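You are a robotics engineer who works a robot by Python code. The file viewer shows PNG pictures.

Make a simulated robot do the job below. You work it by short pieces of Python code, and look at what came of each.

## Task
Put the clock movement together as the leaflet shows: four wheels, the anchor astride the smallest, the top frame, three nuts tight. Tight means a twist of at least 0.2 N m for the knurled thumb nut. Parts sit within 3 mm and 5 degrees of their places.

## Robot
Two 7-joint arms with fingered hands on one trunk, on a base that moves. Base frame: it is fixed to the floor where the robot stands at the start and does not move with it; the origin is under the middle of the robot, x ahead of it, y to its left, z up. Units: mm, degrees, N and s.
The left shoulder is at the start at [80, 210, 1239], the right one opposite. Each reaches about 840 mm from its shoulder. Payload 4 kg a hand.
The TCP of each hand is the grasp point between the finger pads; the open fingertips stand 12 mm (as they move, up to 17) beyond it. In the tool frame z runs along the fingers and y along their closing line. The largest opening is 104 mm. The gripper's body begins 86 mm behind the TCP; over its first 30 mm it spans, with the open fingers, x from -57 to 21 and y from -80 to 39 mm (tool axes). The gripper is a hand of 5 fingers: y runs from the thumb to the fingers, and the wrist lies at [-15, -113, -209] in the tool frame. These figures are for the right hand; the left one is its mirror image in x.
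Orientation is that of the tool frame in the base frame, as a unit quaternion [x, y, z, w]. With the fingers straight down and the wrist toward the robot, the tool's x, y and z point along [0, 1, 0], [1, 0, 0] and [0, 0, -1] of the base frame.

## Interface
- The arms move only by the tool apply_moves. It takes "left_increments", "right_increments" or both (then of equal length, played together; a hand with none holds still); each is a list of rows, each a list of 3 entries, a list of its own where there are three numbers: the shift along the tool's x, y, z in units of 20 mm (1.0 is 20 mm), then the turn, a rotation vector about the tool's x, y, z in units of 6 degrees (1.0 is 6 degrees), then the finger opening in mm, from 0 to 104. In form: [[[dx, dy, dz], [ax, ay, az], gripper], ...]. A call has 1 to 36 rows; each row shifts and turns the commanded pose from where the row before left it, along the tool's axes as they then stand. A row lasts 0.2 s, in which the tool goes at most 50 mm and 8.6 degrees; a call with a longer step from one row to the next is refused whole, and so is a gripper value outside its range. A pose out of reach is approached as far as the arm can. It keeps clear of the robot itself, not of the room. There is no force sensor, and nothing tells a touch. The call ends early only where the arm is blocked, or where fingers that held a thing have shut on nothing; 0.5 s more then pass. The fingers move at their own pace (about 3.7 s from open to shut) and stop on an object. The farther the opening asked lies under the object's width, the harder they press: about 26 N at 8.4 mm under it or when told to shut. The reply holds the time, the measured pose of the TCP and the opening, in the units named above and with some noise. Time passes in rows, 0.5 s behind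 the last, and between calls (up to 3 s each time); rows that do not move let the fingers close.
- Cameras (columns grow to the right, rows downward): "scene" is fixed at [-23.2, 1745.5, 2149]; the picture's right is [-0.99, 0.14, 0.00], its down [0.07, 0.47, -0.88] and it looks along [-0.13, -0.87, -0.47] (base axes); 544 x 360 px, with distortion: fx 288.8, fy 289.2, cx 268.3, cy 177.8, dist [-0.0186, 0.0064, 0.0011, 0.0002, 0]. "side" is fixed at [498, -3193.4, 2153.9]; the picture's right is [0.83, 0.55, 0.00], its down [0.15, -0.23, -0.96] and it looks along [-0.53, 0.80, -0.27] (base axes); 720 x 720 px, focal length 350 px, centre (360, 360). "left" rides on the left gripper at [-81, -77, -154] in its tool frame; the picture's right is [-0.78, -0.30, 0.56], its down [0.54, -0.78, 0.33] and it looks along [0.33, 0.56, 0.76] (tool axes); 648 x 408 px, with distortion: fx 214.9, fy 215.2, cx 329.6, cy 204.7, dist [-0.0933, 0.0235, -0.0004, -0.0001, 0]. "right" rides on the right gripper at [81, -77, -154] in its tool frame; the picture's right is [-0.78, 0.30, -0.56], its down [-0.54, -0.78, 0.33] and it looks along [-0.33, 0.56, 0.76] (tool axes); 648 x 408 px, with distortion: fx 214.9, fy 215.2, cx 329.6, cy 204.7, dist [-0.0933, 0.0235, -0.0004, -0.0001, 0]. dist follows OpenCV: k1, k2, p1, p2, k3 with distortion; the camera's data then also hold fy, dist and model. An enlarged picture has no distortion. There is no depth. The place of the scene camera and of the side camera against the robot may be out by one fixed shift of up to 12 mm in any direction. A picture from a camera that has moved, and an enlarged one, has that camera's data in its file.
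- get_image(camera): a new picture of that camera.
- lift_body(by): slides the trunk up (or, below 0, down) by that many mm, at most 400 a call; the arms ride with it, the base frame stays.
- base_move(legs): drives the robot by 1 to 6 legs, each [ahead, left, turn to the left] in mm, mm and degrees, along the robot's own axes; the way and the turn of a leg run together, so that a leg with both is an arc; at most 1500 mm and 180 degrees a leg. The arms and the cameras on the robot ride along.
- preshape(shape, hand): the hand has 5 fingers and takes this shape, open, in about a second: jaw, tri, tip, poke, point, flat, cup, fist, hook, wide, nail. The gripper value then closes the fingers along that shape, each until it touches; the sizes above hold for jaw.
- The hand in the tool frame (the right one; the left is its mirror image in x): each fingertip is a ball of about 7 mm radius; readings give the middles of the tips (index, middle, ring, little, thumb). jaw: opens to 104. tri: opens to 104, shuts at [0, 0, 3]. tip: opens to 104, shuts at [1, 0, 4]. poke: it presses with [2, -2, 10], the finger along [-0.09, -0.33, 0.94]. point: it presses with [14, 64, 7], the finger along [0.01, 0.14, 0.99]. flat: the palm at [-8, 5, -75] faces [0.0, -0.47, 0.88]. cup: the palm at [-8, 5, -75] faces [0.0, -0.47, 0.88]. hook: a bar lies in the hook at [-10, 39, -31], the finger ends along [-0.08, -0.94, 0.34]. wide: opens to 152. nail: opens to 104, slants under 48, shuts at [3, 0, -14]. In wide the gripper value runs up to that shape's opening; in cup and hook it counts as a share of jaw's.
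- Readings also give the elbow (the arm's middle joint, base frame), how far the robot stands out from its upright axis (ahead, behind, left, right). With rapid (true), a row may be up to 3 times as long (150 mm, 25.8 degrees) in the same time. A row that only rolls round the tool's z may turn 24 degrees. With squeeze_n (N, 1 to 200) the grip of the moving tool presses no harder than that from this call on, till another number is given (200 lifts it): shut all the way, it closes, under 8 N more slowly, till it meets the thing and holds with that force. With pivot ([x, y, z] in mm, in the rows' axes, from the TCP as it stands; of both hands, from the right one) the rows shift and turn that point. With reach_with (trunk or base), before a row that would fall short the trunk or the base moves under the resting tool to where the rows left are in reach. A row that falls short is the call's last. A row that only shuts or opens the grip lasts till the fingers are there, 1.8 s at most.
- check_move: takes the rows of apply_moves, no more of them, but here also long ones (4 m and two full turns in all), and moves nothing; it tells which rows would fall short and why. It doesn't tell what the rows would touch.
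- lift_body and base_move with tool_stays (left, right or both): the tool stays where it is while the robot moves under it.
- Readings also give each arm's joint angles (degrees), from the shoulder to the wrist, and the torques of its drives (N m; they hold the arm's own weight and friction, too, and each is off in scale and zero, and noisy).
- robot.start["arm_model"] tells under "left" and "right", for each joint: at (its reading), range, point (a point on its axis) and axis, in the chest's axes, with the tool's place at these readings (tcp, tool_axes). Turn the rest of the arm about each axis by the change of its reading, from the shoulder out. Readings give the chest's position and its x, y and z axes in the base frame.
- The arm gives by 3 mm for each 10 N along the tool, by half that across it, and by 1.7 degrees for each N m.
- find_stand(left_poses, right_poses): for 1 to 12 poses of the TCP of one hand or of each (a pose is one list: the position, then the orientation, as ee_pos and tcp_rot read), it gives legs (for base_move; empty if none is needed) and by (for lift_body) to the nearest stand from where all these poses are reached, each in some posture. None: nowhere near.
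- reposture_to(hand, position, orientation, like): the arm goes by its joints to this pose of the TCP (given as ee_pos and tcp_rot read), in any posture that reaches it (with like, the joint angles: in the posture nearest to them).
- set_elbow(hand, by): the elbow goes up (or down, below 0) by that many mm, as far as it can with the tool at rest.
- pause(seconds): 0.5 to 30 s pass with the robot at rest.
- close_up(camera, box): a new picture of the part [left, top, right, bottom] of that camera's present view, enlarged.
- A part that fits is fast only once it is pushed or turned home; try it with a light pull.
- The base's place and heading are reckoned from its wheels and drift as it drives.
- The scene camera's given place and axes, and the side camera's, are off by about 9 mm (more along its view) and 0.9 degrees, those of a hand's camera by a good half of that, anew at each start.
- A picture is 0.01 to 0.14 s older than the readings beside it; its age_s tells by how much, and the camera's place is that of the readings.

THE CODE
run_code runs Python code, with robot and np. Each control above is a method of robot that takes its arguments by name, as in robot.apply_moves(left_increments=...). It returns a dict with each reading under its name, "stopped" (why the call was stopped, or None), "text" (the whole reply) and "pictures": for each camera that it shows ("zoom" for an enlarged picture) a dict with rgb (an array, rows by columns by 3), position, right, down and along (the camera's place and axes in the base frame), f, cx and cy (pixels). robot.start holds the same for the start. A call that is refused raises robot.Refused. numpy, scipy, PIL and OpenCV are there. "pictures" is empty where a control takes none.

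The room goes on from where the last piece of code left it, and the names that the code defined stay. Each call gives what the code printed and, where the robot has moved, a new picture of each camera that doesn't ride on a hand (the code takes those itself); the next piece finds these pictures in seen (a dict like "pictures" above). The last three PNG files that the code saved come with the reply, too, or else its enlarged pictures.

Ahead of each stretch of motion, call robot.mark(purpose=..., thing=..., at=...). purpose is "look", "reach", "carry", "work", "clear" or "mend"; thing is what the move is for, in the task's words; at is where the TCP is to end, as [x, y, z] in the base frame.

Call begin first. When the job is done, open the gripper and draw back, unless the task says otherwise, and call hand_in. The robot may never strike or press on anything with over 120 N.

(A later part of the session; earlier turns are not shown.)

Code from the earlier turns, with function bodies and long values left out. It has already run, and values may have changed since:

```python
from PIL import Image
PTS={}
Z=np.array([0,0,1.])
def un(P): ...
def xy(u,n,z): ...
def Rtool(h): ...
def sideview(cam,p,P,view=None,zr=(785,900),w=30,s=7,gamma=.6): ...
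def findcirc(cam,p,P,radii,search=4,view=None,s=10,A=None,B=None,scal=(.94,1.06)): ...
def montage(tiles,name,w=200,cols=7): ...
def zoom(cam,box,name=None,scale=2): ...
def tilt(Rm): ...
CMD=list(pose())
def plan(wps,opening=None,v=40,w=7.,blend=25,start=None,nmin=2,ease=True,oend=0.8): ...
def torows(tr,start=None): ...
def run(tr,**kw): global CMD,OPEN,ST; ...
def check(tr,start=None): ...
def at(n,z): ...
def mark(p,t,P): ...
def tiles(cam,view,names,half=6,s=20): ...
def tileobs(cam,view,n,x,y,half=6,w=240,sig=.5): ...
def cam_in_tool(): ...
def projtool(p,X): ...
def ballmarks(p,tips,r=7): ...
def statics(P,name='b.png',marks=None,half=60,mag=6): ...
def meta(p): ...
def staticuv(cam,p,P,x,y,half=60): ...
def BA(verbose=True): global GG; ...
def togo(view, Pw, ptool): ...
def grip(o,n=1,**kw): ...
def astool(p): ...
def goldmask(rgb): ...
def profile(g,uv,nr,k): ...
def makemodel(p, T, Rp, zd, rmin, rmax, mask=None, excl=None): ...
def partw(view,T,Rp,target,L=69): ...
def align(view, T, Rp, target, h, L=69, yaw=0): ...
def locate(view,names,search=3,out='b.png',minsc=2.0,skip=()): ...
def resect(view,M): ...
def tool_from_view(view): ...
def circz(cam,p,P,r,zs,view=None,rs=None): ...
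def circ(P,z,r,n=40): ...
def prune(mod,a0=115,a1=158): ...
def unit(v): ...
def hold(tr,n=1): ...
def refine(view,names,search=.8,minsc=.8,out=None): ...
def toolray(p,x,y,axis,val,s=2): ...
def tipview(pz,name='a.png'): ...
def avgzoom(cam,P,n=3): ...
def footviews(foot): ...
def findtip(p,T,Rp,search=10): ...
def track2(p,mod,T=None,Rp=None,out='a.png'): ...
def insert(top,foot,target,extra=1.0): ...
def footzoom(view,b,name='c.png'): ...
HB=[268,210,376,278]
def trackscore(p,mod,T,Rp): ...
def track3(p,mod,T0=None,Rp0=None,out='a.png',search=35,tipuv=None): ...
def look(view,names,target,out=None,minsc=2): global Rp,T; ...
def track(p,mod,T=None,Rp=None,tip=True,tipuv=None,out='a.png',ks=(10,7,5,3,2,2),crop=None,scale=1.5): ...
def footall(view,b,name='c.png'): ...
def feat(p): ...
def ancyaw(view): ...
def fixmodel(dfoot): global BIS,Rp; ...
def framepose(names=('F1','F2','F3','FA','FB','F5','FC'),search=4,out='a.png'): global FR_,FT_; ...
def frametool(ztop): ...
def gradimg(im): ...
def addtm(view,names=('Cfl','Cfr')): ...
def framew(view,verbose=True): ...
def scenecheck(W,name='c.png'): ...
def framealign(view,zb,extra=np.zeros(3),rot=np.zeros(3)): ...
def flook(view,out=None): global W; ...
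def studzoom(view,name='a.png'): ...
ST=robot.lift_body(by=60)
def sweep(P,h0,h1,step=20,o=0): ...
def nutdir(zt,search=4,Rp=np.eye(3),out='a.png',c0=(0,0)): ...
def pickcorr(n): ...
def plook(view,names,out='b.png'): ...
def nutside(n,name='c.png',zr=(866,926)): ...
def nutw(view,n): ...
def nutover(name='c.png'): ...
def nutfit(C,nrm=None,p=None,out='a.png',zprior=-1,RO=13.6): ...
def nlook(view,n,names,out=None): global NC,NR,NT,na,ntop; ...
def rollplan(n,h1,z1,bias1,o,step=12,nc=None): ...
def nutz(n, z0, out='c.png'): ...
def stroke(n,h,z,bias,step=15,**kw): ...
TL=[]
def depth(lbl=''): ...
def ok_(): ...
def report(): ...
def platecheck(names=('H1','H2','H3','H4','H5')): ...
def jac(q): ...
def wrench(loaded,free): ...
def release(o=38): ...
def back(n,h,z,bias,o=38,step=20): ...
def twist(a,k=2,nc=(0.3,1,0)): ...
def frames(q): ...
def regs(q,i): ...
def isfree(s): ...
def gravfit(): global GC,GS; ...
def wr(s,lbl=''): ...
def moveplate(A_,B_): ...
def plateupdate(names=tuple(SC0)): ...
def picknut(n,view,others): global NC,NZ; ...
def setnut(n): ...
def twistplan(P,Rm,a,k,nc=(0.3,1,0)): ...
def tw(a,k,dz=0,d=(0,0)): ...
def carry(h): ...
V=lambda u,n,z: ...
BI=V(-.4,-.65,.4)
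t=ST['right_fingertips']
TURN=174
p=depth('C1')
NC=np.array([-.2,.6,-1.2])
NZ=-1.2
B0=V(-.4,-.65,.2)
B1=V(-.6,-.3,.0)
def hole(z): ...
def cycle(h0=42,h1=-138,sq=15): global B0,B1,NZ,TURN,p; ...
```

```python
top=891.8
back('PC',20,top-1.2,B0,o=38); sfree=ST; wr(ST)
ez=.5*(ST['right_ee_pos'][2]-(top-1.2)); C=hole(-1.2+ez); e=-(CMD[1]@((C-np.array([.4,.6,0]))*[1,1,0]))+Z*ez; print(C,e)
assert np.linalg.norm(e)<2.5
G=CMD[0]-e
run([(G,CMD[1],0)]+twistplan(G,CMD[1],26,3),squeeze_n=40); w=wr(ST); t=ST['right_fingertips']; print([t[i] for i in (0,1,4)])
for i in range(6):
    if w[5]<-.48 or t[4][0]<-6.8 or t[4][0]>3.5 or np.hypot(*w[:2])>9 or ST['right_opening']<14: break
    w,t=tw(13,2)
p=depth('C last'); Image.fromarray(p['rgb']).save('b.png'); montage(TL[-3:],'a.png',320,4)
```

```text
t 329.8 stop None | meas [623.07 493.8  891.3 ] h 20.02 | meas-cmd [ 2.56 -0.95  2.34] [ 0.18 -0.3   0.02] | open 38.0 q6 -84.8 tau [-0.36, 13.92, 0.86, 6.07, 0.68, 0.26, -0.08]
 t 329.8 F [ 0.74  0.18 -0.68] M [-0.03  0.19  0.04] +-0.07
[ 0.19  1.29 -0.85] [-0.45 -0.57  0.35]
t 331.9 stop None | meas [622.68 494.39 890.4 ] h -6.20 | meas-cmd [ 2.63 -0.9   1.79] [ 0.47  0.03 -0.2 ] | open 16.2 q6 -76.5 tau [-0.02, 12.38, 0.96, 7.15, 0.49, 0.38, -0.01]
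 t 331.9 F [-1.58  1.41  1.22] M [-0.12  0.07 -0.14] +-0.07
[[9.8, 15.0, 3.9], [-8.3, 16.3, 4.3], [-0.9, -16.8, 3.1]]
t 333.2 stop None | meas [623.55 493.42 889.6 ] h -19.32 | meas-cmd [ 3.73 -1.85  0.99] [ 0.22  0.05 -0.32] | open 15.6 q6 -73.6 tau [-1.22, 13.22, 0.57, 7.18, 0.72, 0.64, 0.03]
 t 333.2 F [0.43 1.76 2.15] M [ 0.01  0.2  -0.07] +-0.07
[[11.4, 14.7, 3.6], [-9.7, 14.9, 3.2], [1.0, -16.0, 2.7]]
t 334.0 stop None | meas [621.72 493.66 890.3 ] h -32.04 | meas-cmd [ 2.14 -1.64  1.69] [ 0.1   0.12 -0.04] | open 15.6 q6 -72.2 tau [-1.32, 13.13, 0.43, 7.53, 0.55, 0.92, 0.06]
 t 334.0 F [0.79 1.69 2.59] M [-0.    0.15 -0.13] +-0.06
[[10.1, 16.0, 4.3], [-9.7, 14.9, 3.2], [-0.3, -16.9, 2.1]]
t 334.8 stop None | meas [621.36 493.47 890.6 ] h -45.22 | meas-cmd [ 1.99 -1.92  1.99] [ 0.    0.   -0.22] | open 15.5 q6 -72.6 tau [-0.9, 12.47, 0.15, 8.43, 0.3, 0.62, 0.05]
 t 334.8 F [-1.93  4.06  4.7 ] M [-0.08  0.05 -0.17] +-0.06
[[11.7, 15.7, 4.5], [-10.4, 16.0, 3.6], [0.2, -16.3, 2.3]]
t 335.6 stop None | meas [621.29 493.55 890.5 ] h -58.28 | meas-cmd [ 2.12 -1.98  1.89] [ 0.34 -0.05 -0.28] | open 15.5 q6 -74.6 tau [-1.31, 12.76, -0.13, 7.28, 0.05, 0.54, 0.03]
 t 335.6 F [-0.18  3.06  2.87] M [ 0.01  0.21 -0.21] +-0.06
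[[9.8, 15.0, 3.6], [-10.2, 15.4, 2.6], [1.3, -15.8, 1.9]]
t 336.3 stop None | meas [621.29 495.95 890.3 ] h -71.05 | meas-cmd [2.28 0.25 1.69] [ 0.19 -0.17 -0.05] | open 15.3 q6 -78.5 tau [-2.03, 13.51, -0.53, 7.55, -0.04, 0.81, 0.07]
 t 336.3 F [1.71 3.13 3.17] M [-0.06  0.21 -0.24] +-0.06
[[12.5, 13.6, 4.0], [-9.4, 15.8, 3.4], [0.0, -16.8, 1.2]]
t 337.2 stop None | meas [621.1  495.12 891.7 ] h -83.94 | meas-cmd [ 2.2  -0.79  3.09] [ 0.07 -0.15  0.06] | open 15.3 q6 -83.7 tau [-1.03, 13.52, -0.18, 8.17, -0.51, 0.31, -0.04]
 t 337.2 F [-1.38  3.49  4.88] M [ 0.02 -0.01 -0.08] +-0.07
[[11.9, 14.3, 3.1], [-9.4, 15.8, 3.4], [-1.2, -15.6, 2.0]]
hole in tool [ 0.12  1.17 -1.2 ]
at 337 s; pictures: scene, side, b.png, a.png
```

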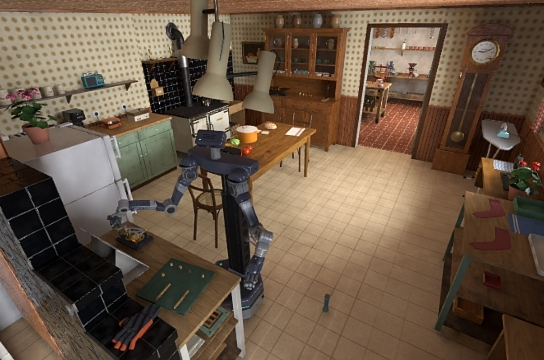

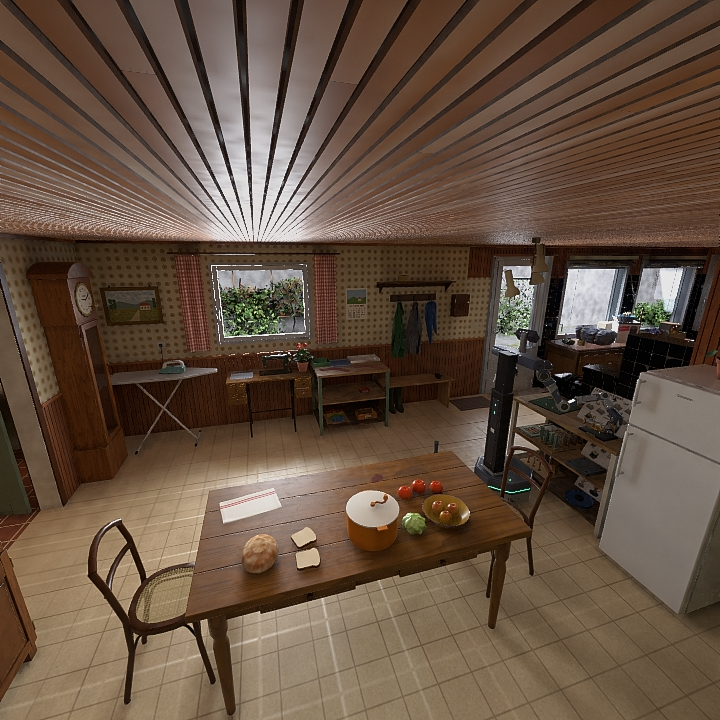

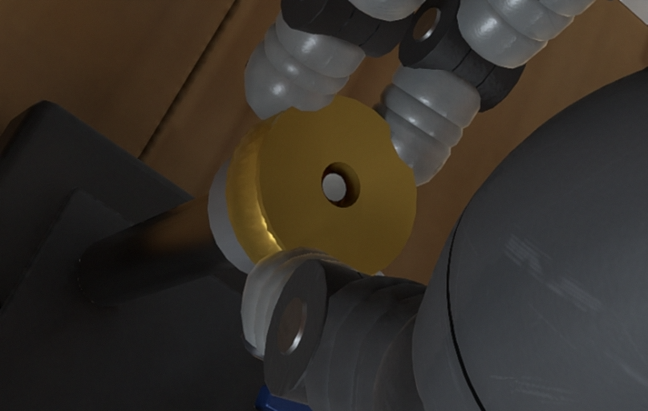

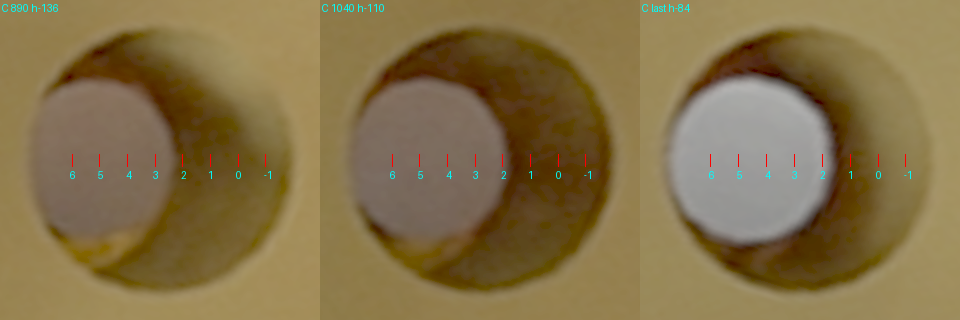

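```python
for i in range(4):
    w,t=tw(13,2)
    if w[5]<-.48 or t[4][0]<-6.8 or t[4][0]>3.5 or np.hypot(*w[:2])>9 or ST['right_opening']<14: break
p=depth('C last2'); Image.fromarray(p['rgb']).save('b.png'); montage(TL[-3:],'a.png',320,4)
```

```text
t 338.0 stop None | meas [621.25 495.39 891.7 ] h -96.83 | meas-cmd [ 2.43 -0.74  3.09] [ 0.1  -0.05  0.17] | open 15.3 q6 -89.0 tau [-1.36, 15.32, -0.32, 7.76, -0.68, 0.48, 0.12]
 t 338.0 F [1.27 1.86 4.47] M [ 0.07  0.1  -0.27] +-0.07
[[12.1, 12.7, 3.2], [-9.4, 15.8, 3.4], [-1.2, -15.6, 2.0]]
t 338.9 stop None | meas [623.15 496.27 891.3 ] h -109.59 | meas-cmd [ 4.33 -0.1   2.69] [ 0.19 -0.13  0.41] | open 15.8 q6 -93.8 tau [-1.43, 14.05, -0.5, 6.91, -0.84, -0.67, 0.06]
 t 338.9 F [-1.37  4.25  3.76] M [-0.12  0.17 -0.39] +-0.07
[[5.1, 15.3, 4.1], [-9.4, 15.8, 3.4], [-0.6, -16.1, 1.9]]
t 339.7 stop None | meas [622.95 496.5  891.2 ] h -122.79 | meas-cmd [ 4.09 -0.11  2.59] [ 0.27 -0.39  0.21] | open 15.4 q6 -97.9 tau [-0.92, 15.19, -0.18, 6.81, -0.84, -0.76, 0.1]
 t 339.7 F [-0.96  2.77  3.67] M [ 0.08  0.07 -0.4 ] +-0.07
[[9.4, 14.0, 4.2], [-10.0, 16.8, 3.4], [-2.0, -16.3, 2.0]]
t 340.5 stop None | meas [623.37 496.47 891.2 ] h -135.66 | meas-cmd [ 4.42 -0.35  2.59] [ 0.48 -0.18  0.34] | open 15.1 q6 -100.4 tau [-0.9, 15.34, -0.42, 6.62, -0.5, -1.29, 0.1]
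 t 340.5 F [-1.3   4.29  3.73] M [ 0.05  0.02 -0.43] +-0.07
[[9.5, 13.5, 2.8], [-7.8, 17.5, 4.2], [-2.8, -15.5, 2.1]]
hole in tool [-0.56  0.81 -1.2 ]
at 340 s; pictures: scene, side, b.png, a.png
```

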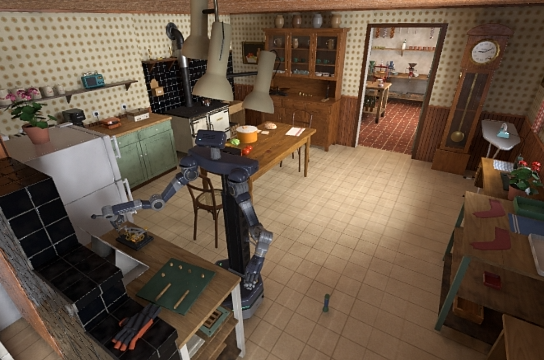

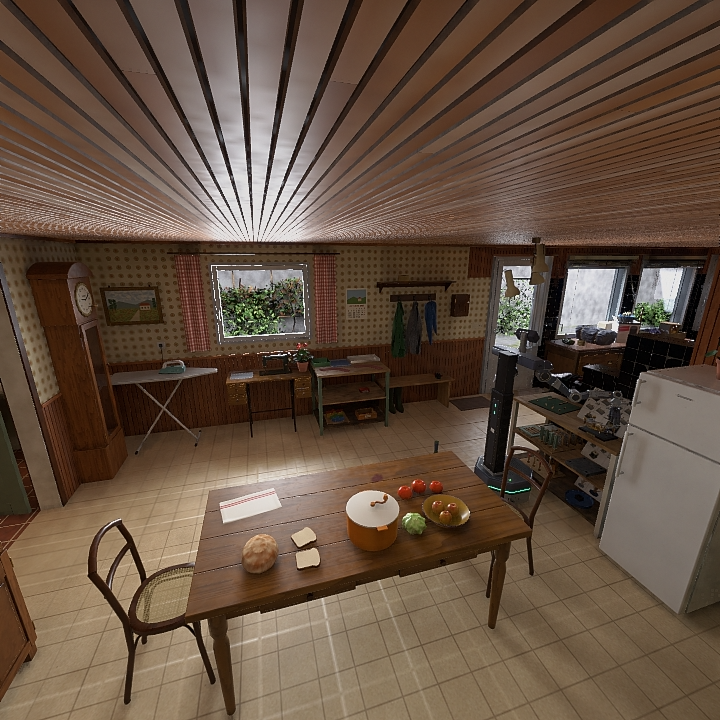

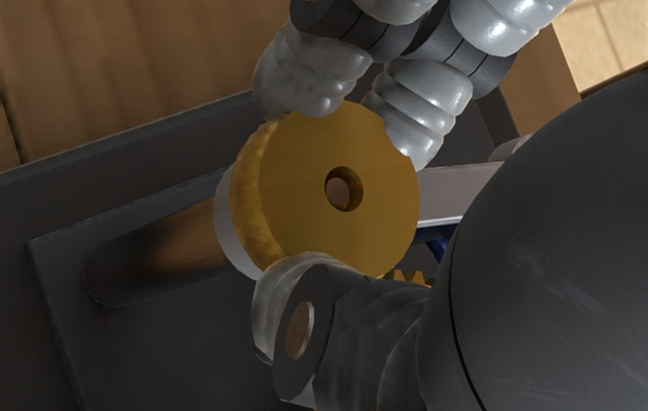

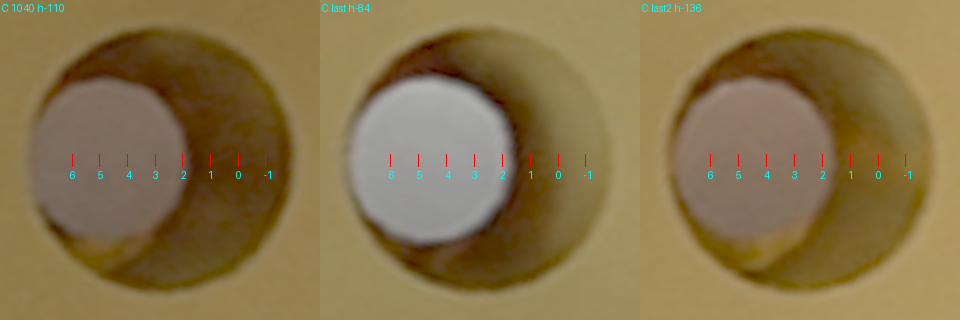

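```python
w,t=tw(10,2)
s0=ST
grip(40); print(wrench([s0],[ST])); wr(ST)
p=depth('C open'); Image.fromarray(p['rgb']).save('b.png'); montage(TL[-3:],'a.png',320,4)
```

```text
t 341.4 stop None | meas [623.5  496.18 891.3 ] h -145.30 | meas-cmd [ 4.45 -0.79  2.69] [-0.11 -0.23  0.7 ] | open 14.7 q6 -100.3 tau [-0.04, 16.21, -0.55, 6.6, -0.57, -1.14, 0.19]
 t 341.4 F [-0.67  2.23  3.38] M [ 0.1  -0.02 -0.46] +-0.07
[[11.3, 14.2, 3.2], [-6.0, 17.1, 4.0], [-2.8, -15.5, 2.1]]
t 343.5 stop None | meas [621.83 496.7  891.2 ] h -145.75 | meas-cmd [ 2.78 -0.27  2.59] [-0.09 -0.07  0.25] | open 40.4 q6 -100.2 tau [0.13, 15.78, -0.89, 6.13, -0.7, -0.27, -0.05]
wrench on nut F [-1.29  2.53  2.62] M [ 0.03 -0.03 -0.41] +-0.10
[-1.29  2.53  2.62  0.03 -0.03 -0.41]
 t 343.5 F [ 0.69 -0.33  0.64] M [ 0.06  0.03 -0.05] +-0.07
hole in tool [ 0.74  0.1  -1.2 ]
at 344 s; pictures: scene, side, b.png, a.png
```

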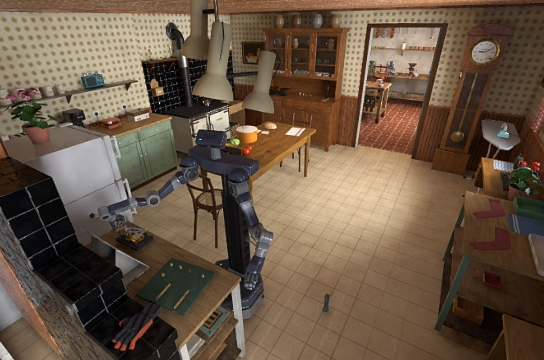

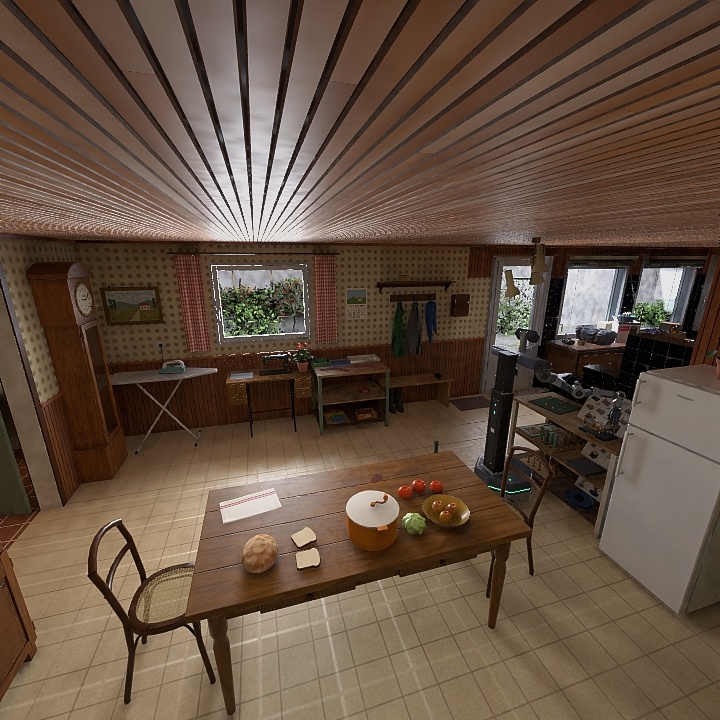

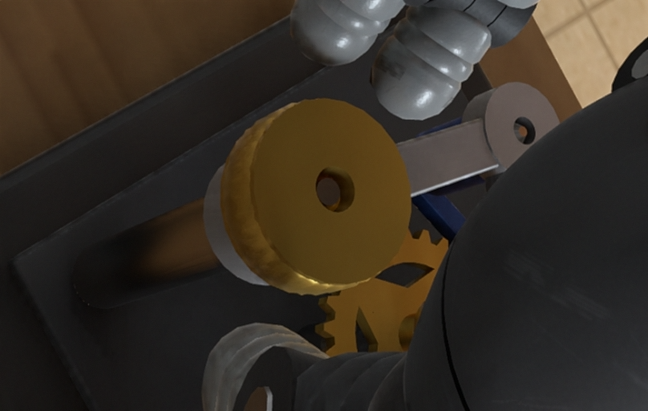

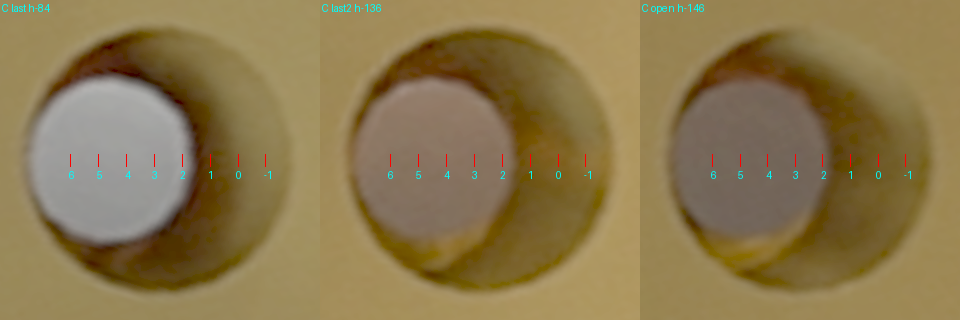

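```python
top=891.7
mark('work','third nut',at('PC',890.5))
back('PC',-35,top-1.2,V(2.5,-.3,2.1),o=40); sfree=ST; wr(ST)
ez=.5*(ST['right_ee_pos'][2]-(top-1.2)); C=hole(-1.2+ez); e=-(CMD[1]@((C-np.array([.4,.6,0]))*[1,1,0]))+Z*ez; print(C,e)
assert np.linalg.norm(e)<2.5
G=CMD[0]-e
run([(G,CMD[1],0)]+twistplan(G,CMD[1],22,3),squeeze_n=40); w=wr(ST); t=ST['right_fingertips']; print([t[i] for i in (0,1,4)])
for i in range(3):
    if w[5]<-.5 or t[4][0]<-7.2 or t[4][0]>3.5 or np.hypot(*w[:2])>8 or ST['right_opening']<13.5: break
    w,t=tw(11,2)
p=depth('C tight'); Image.fromarray(p['rgb']).save('b.png'); montage(TL[-3:],'a.png',320,4)
```

```text
t 345.3 stop None | meas [620.86 494.77 892.4 ] h -34.74 | meas-cmd [1.64 0.14 4.  ] [0.34 0.02 0.26] | open 40.5 q6 -72.2 tau [0.03, 11.33, 0.77, 6.62, 0.17, 0.92, -0.07]
 t 345.3 F [ 0.14 -0.47 -0.63] M [ 0.06 -0.06  0.03] +-0.06
[ 0.39  1.28 -0.25] [-0.67 -0.14  0.95]
t 346.7 stop None | meas [620.09 493.69 889.7 ] h -57.22 | meas-cmd [ 0.82 -1.7   2.25] [ 0.36  0.07 -0.22] | open 20.1 q6 -74.3 tau [0.66, 11.26, 0.35, 6.5, -0.47, 0.79, -0.1]
 t 346.7 F [-0.26 -0.74 -0.66] M [-0.05  0.06 -0.06] +-0.06
[[9.1, 17.8, 4.3], [-9.4, 16.8, 3.6], [0.2, -16.6, 3.4]]
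t 347.6 stop None | meas [619.52 494.78 891.1 ] h -67.77 | meas-cmd [ 0.38 -0.75  3.65] [ 0.33 -0.08  0.23] | open 16.8 q6 -77.1 tau [1.53, 12.67, 1.09, 6.84, -1.41, 0.54, -0.03]
 t 347.6 F [-2.26 -2.23  1.58] M [-0.03  0.17 -0.28] +-0.06
[[9.5, 14.8, 3.5], [-10.0, 17.8, 4.2], [-4.2, -15.6, 1.8]]
t 348.7 stop None | meas [621.28 493.4  889.8 ] h -78.97 | meas-cmd [ 2.25 -2.29  2.35] [ 0.11 -0.04  0.03] | open 16.5 q6 -81.4 tau [-0.31, 13.74, -0.24, 6.9, -0.39, 1.09, 0.1]
 t 348.7 F [ 2.67 -0.74  0.98] M [ 0.08  0.12 -0.17] +-0.06
[[9.3, 17.6, 2.8], [-10.3, 14.9, 3.0], [-4.2, -15.6, 1.8]]
t 349.5 stop None | meas [621.21 493.48 889.7 ] h -89.63 | meas-cmd [ 2.26 -2.4   2.25] [ 0.16 -0.2   0.37] | open 16.1 q6 -85.5 tau [-0.97, 14.44, -0.38, 7.17, -0.49, 1.27, 0.31]
 t 349.5 F [ 4.28 -1.    1.05] M [ 0.    0.11 -0.36] +-0.07
[[9.9, 16.2, 4.4], [-10.1, 13.9, 2.8], [-5.8, -13.7, 2.0]]
hole in tool [ 2.07  1.35 -1.2 ]
at 349 s; pictures: scene, side, b.png, a.png
```

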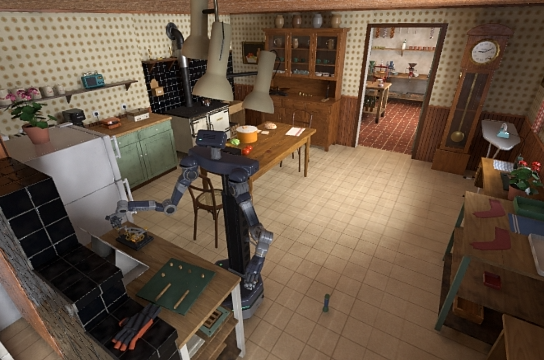

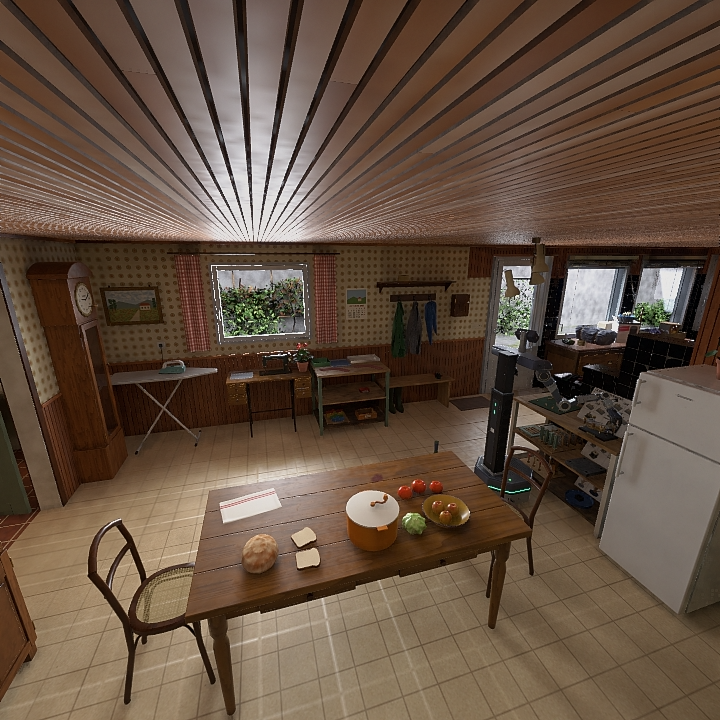

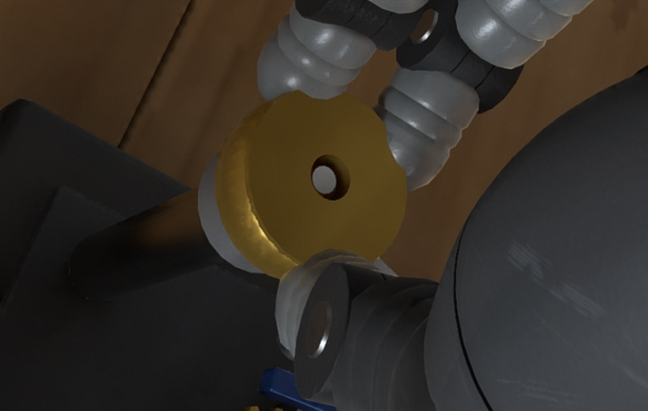

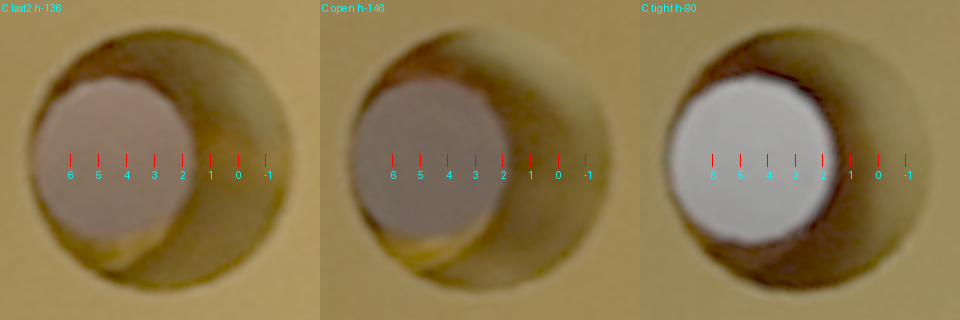

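```python
w,t=tw(9,2)
if w[5]>-.42 and t[4][0]>-7.5 and ST['right_opening']>14.5 and np.hypot(*w[:2])<7: w,t=tw(7,2)
s0=ST
mark('clear','third nut',at('PC',890.5))
grip(44); print(wrench([s0],[ST])); wr(ST)
p=depth('C done'); Image.fromarray(p['rgb']).save('b.png'); montage(TL[-3:],'a.png',320,4)
END=xy(330,380,1010)
tr=plan([(CMD[0]+Z*60,None),(END,Rtool(-10))],44,blend=30); check(tr)
```

```text
t 350.3 stop None | meas [623.35 488.68 889.9 ] h -98.78 | meas-cmd [ 4.43 -7.36  2.45] [0.   0.   0.22] | open 15.0 q6 -89.5 tau [-3.2, 17.09, -1.33, 7.96, -0.12, 3.09, 0.6]
 t 350.3 F [12.46 -3.88  0.23] M [-0.12  0.14 -0.34] +-0.09
[[7.8, 16.7, 3.8], [-9.3, 8.6, 1.0], [-4.4, -14.5, 1.5]]
t 351.8 stop None | meas [621.35 494.53 892.  ] h -99.04 | meas-cmd [ 2.43 -1.51  4.55] [ 0.26 -0.01 -0.04] | open 44.9 q6 -89.5 tau [0.16, 13.33, -0.31, 6.19, -0.69, 0.48, -0.05]
wrench on nut F [11.69 -2.69  0.48] M [-0.2   0.05 -0.27] +-0.10
[11.69 -2.69  0.48 -0.2   0.05 -0.27]
 t 351.8 F [ 1.02 -0.76 -0.13] M [ 0.08  0.12 -0.08] +-0.07
hole in tool [ 1.64  0.66 -1.2 ]
check: every row is in reach
right fingertips at the last pose, as now bent (base frame): [[518.0, 86.0, 1009.0], [528.0, 73.0, 1009.0], [510.0, 38.0, 1070.0], [515.0, 28.0, 1076.0], [476.0, 44.0, 1010.0]]
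at 352 s; pictures: scene, side, b.png, a.png
```

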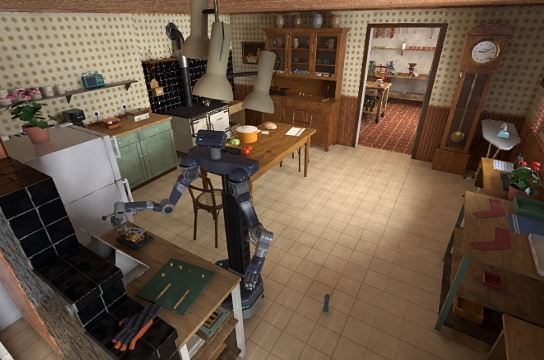

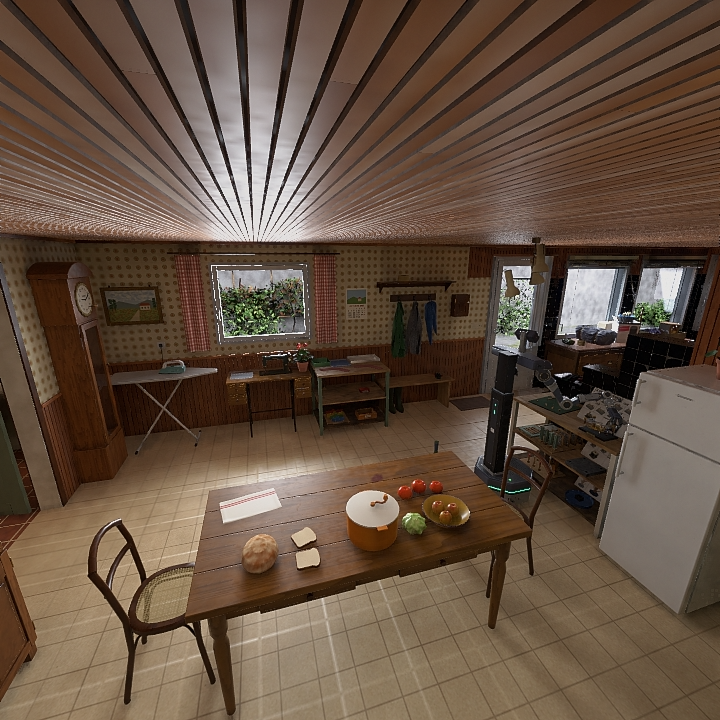

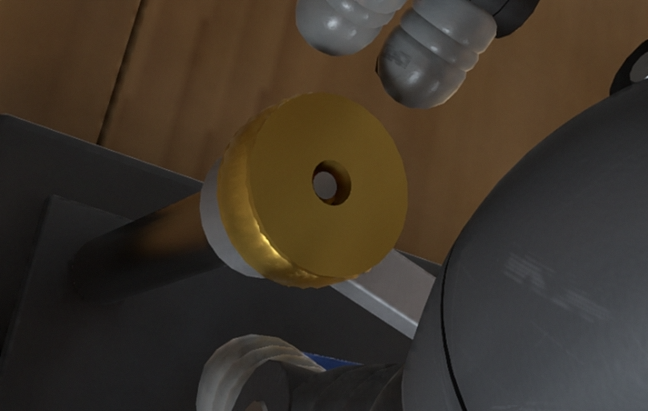

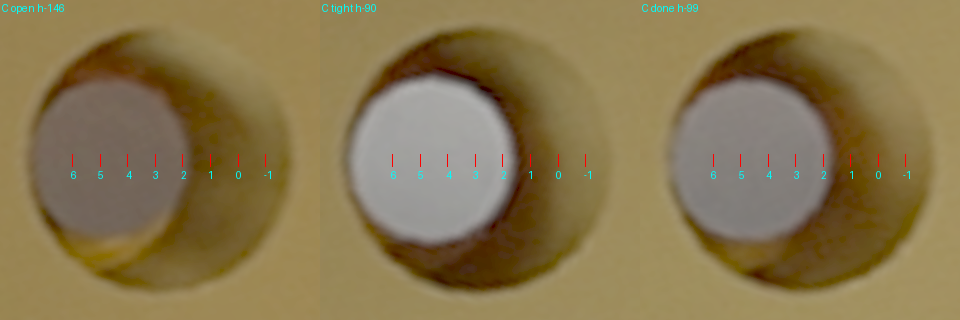

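```python
END=xy(380,330,1020)
mark('clear','clock movement',END)
tr=plan([(CMD[0]+Z*60,None),(END,Rtool(-10))],44,blend=30)
tr=[(P,Rm,44 if i<3 else 80) for i,(P,Rm,o) in enumerate(tr)]
check(tr); run(tr)
statics(PTS['H2'],'a.png',half=125)
r=robot.get_image(camera='right'); p=r['pictures']['right']; Image.fromarray(((p['rgb']/255.)**.65*255).astype(np.uint8)).resize((1296,816),Image.LANCZOS).save('b.png')
platecheck(); print(); plateupdate()
```

```text
check: every row is in reach
right fingertips at the last pose, as now bent (base frame): [[522.0, 15.0, 1019.0], [532.0, 2.0, 1019.0], [514.0, -33.0, 1079.0], [519.0, -43.0, 1085.0], [480.0, -27.0, 1019.0]]
t 355.9 stop None | meas [ 381.52  329.88 1023.2 ] h -10.25 | meas-cmd [ 1.52 -0.12  3.2 ] [ 0.11  0.03 -0.25] | open 78.0 q6 -115.3 tau [-0.4, 5.13, 1.33, 3.0, 0.07, 0.84, -0.05]
H1 [ 0.36 -0.04] 0.5 | H2 [ 0.45 -0.1 ] 0.7 | H3 [ 0.41 -0.07] 1.0 | H4 [0.69 0.06] 1.0 | H5 [ 0.75 -0.19] 1.1 | 

plate turned -0.01 total shift PA [ 0.06 -6.29] PB [-3.55 -6.32] PC [-3.55  0.31]
at 356 s; pictures: scene, side, a.png, b.png
```

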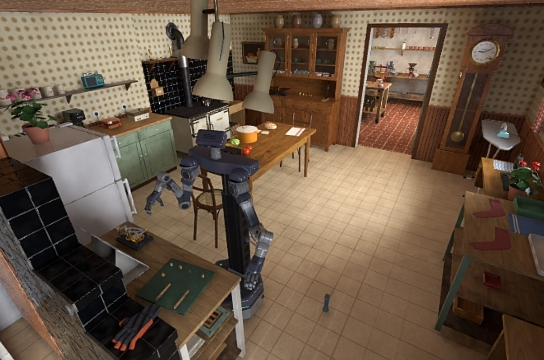

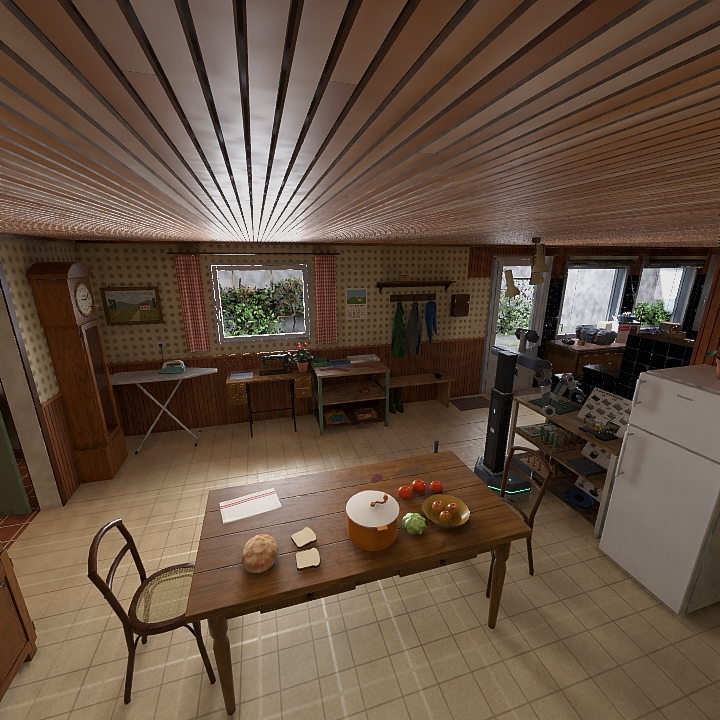

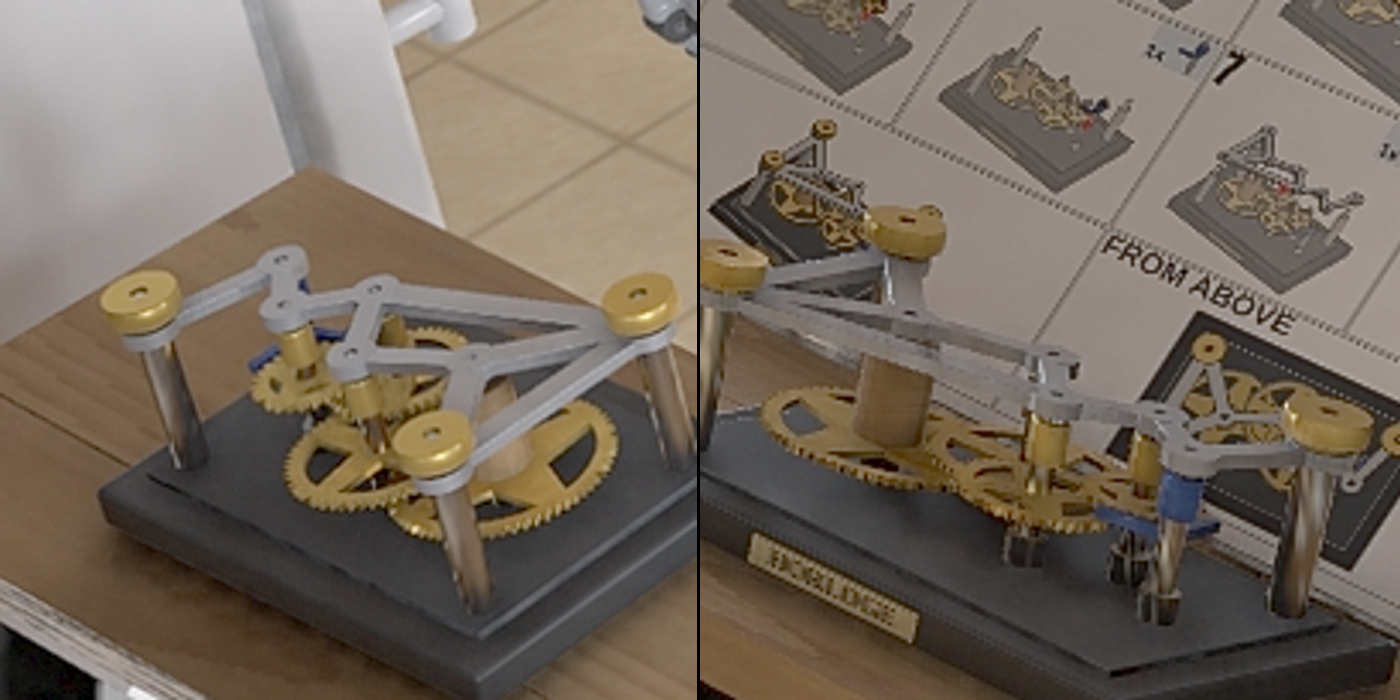

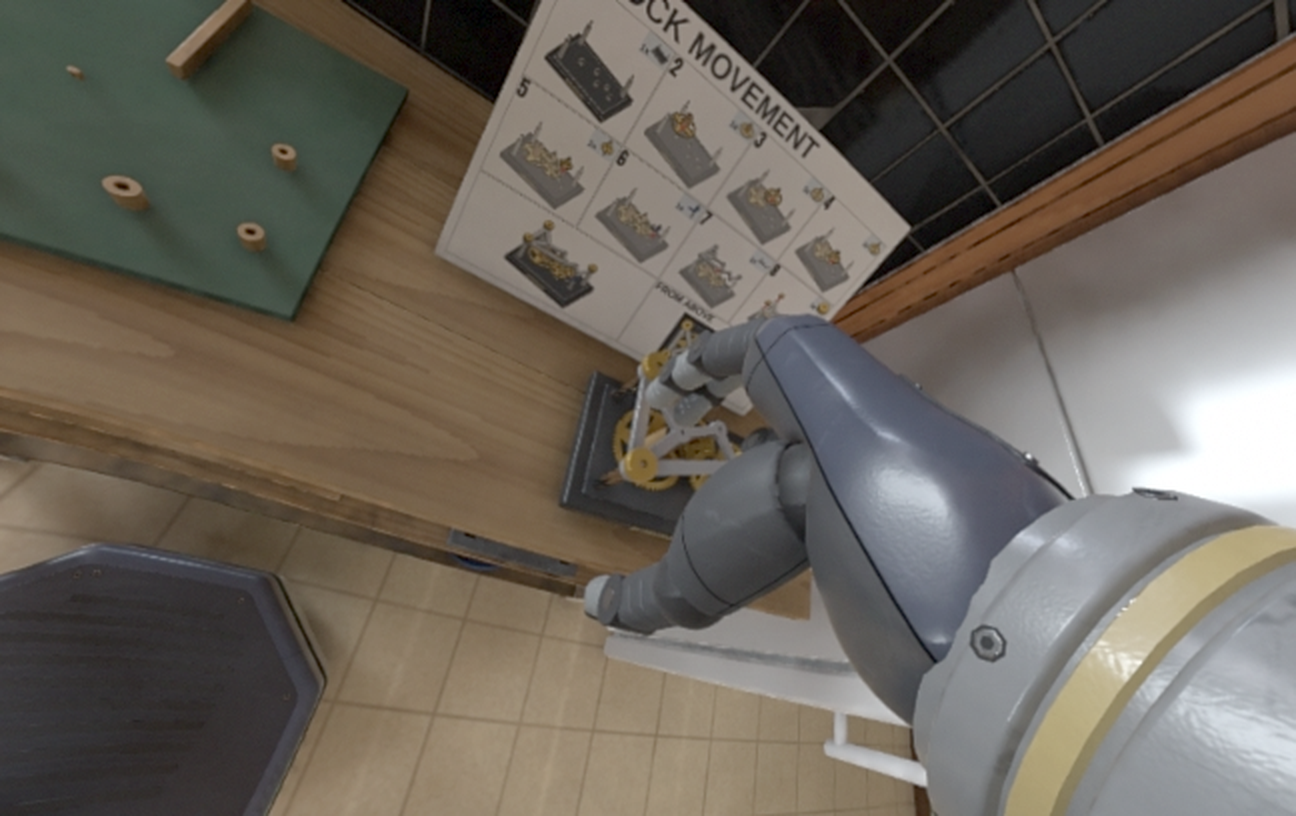

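```python
rows=[]
for cam in('side','scene'):
    rows.append(np.hstack([sideview(cam,avgzoom(cam,PTS[n],3),PTS[n],zr=(864,902),w=20,s=10,gamma=.55) for n in('PA','PB','PC')]))
Image.fromarray(np.vstack(rows)).save('a.png')
statics((PTS['H4']+PTS['H5'])/2-Z*30,'b.png',half=50)
r=robot.get_image(camera='scene'); p=zoom('scene',[80,200,250,340]); Image.fromarray(p['rgb']).save('c.png')
```

```text
at 356 s; pictures: a.png, b.png, c.png
```

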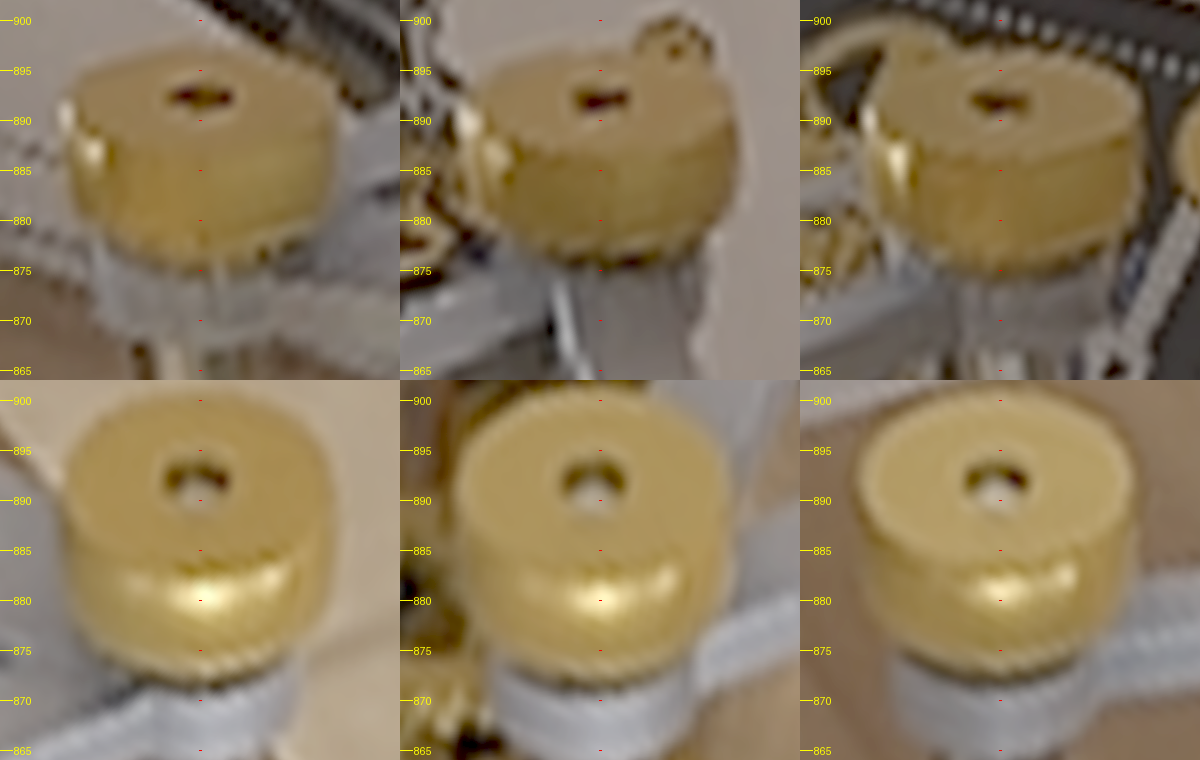

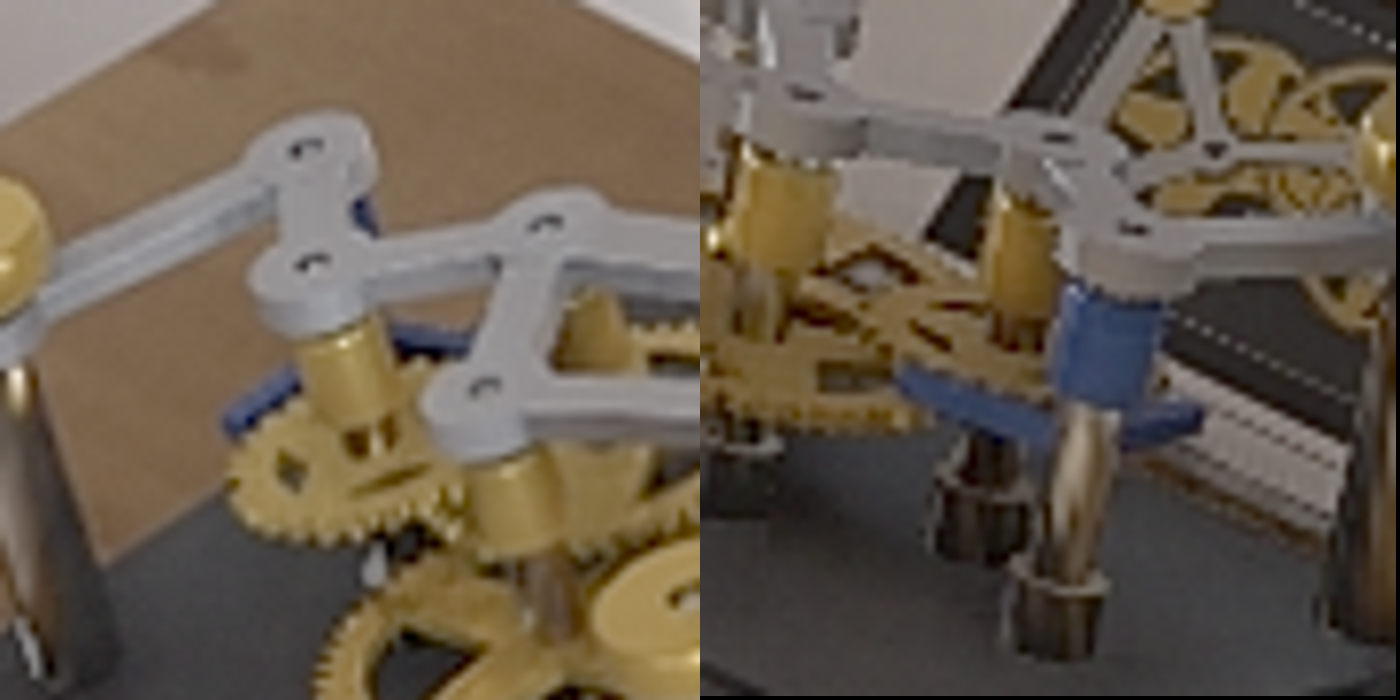

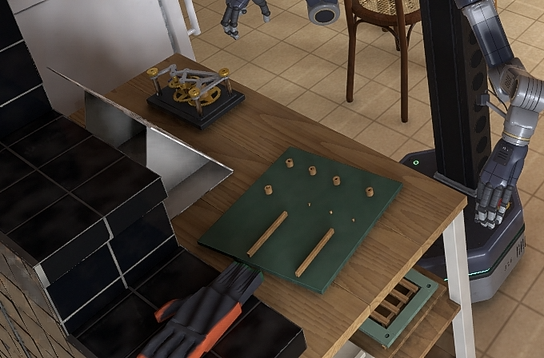

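Request:
hand_in()

```text
Handed in.
```

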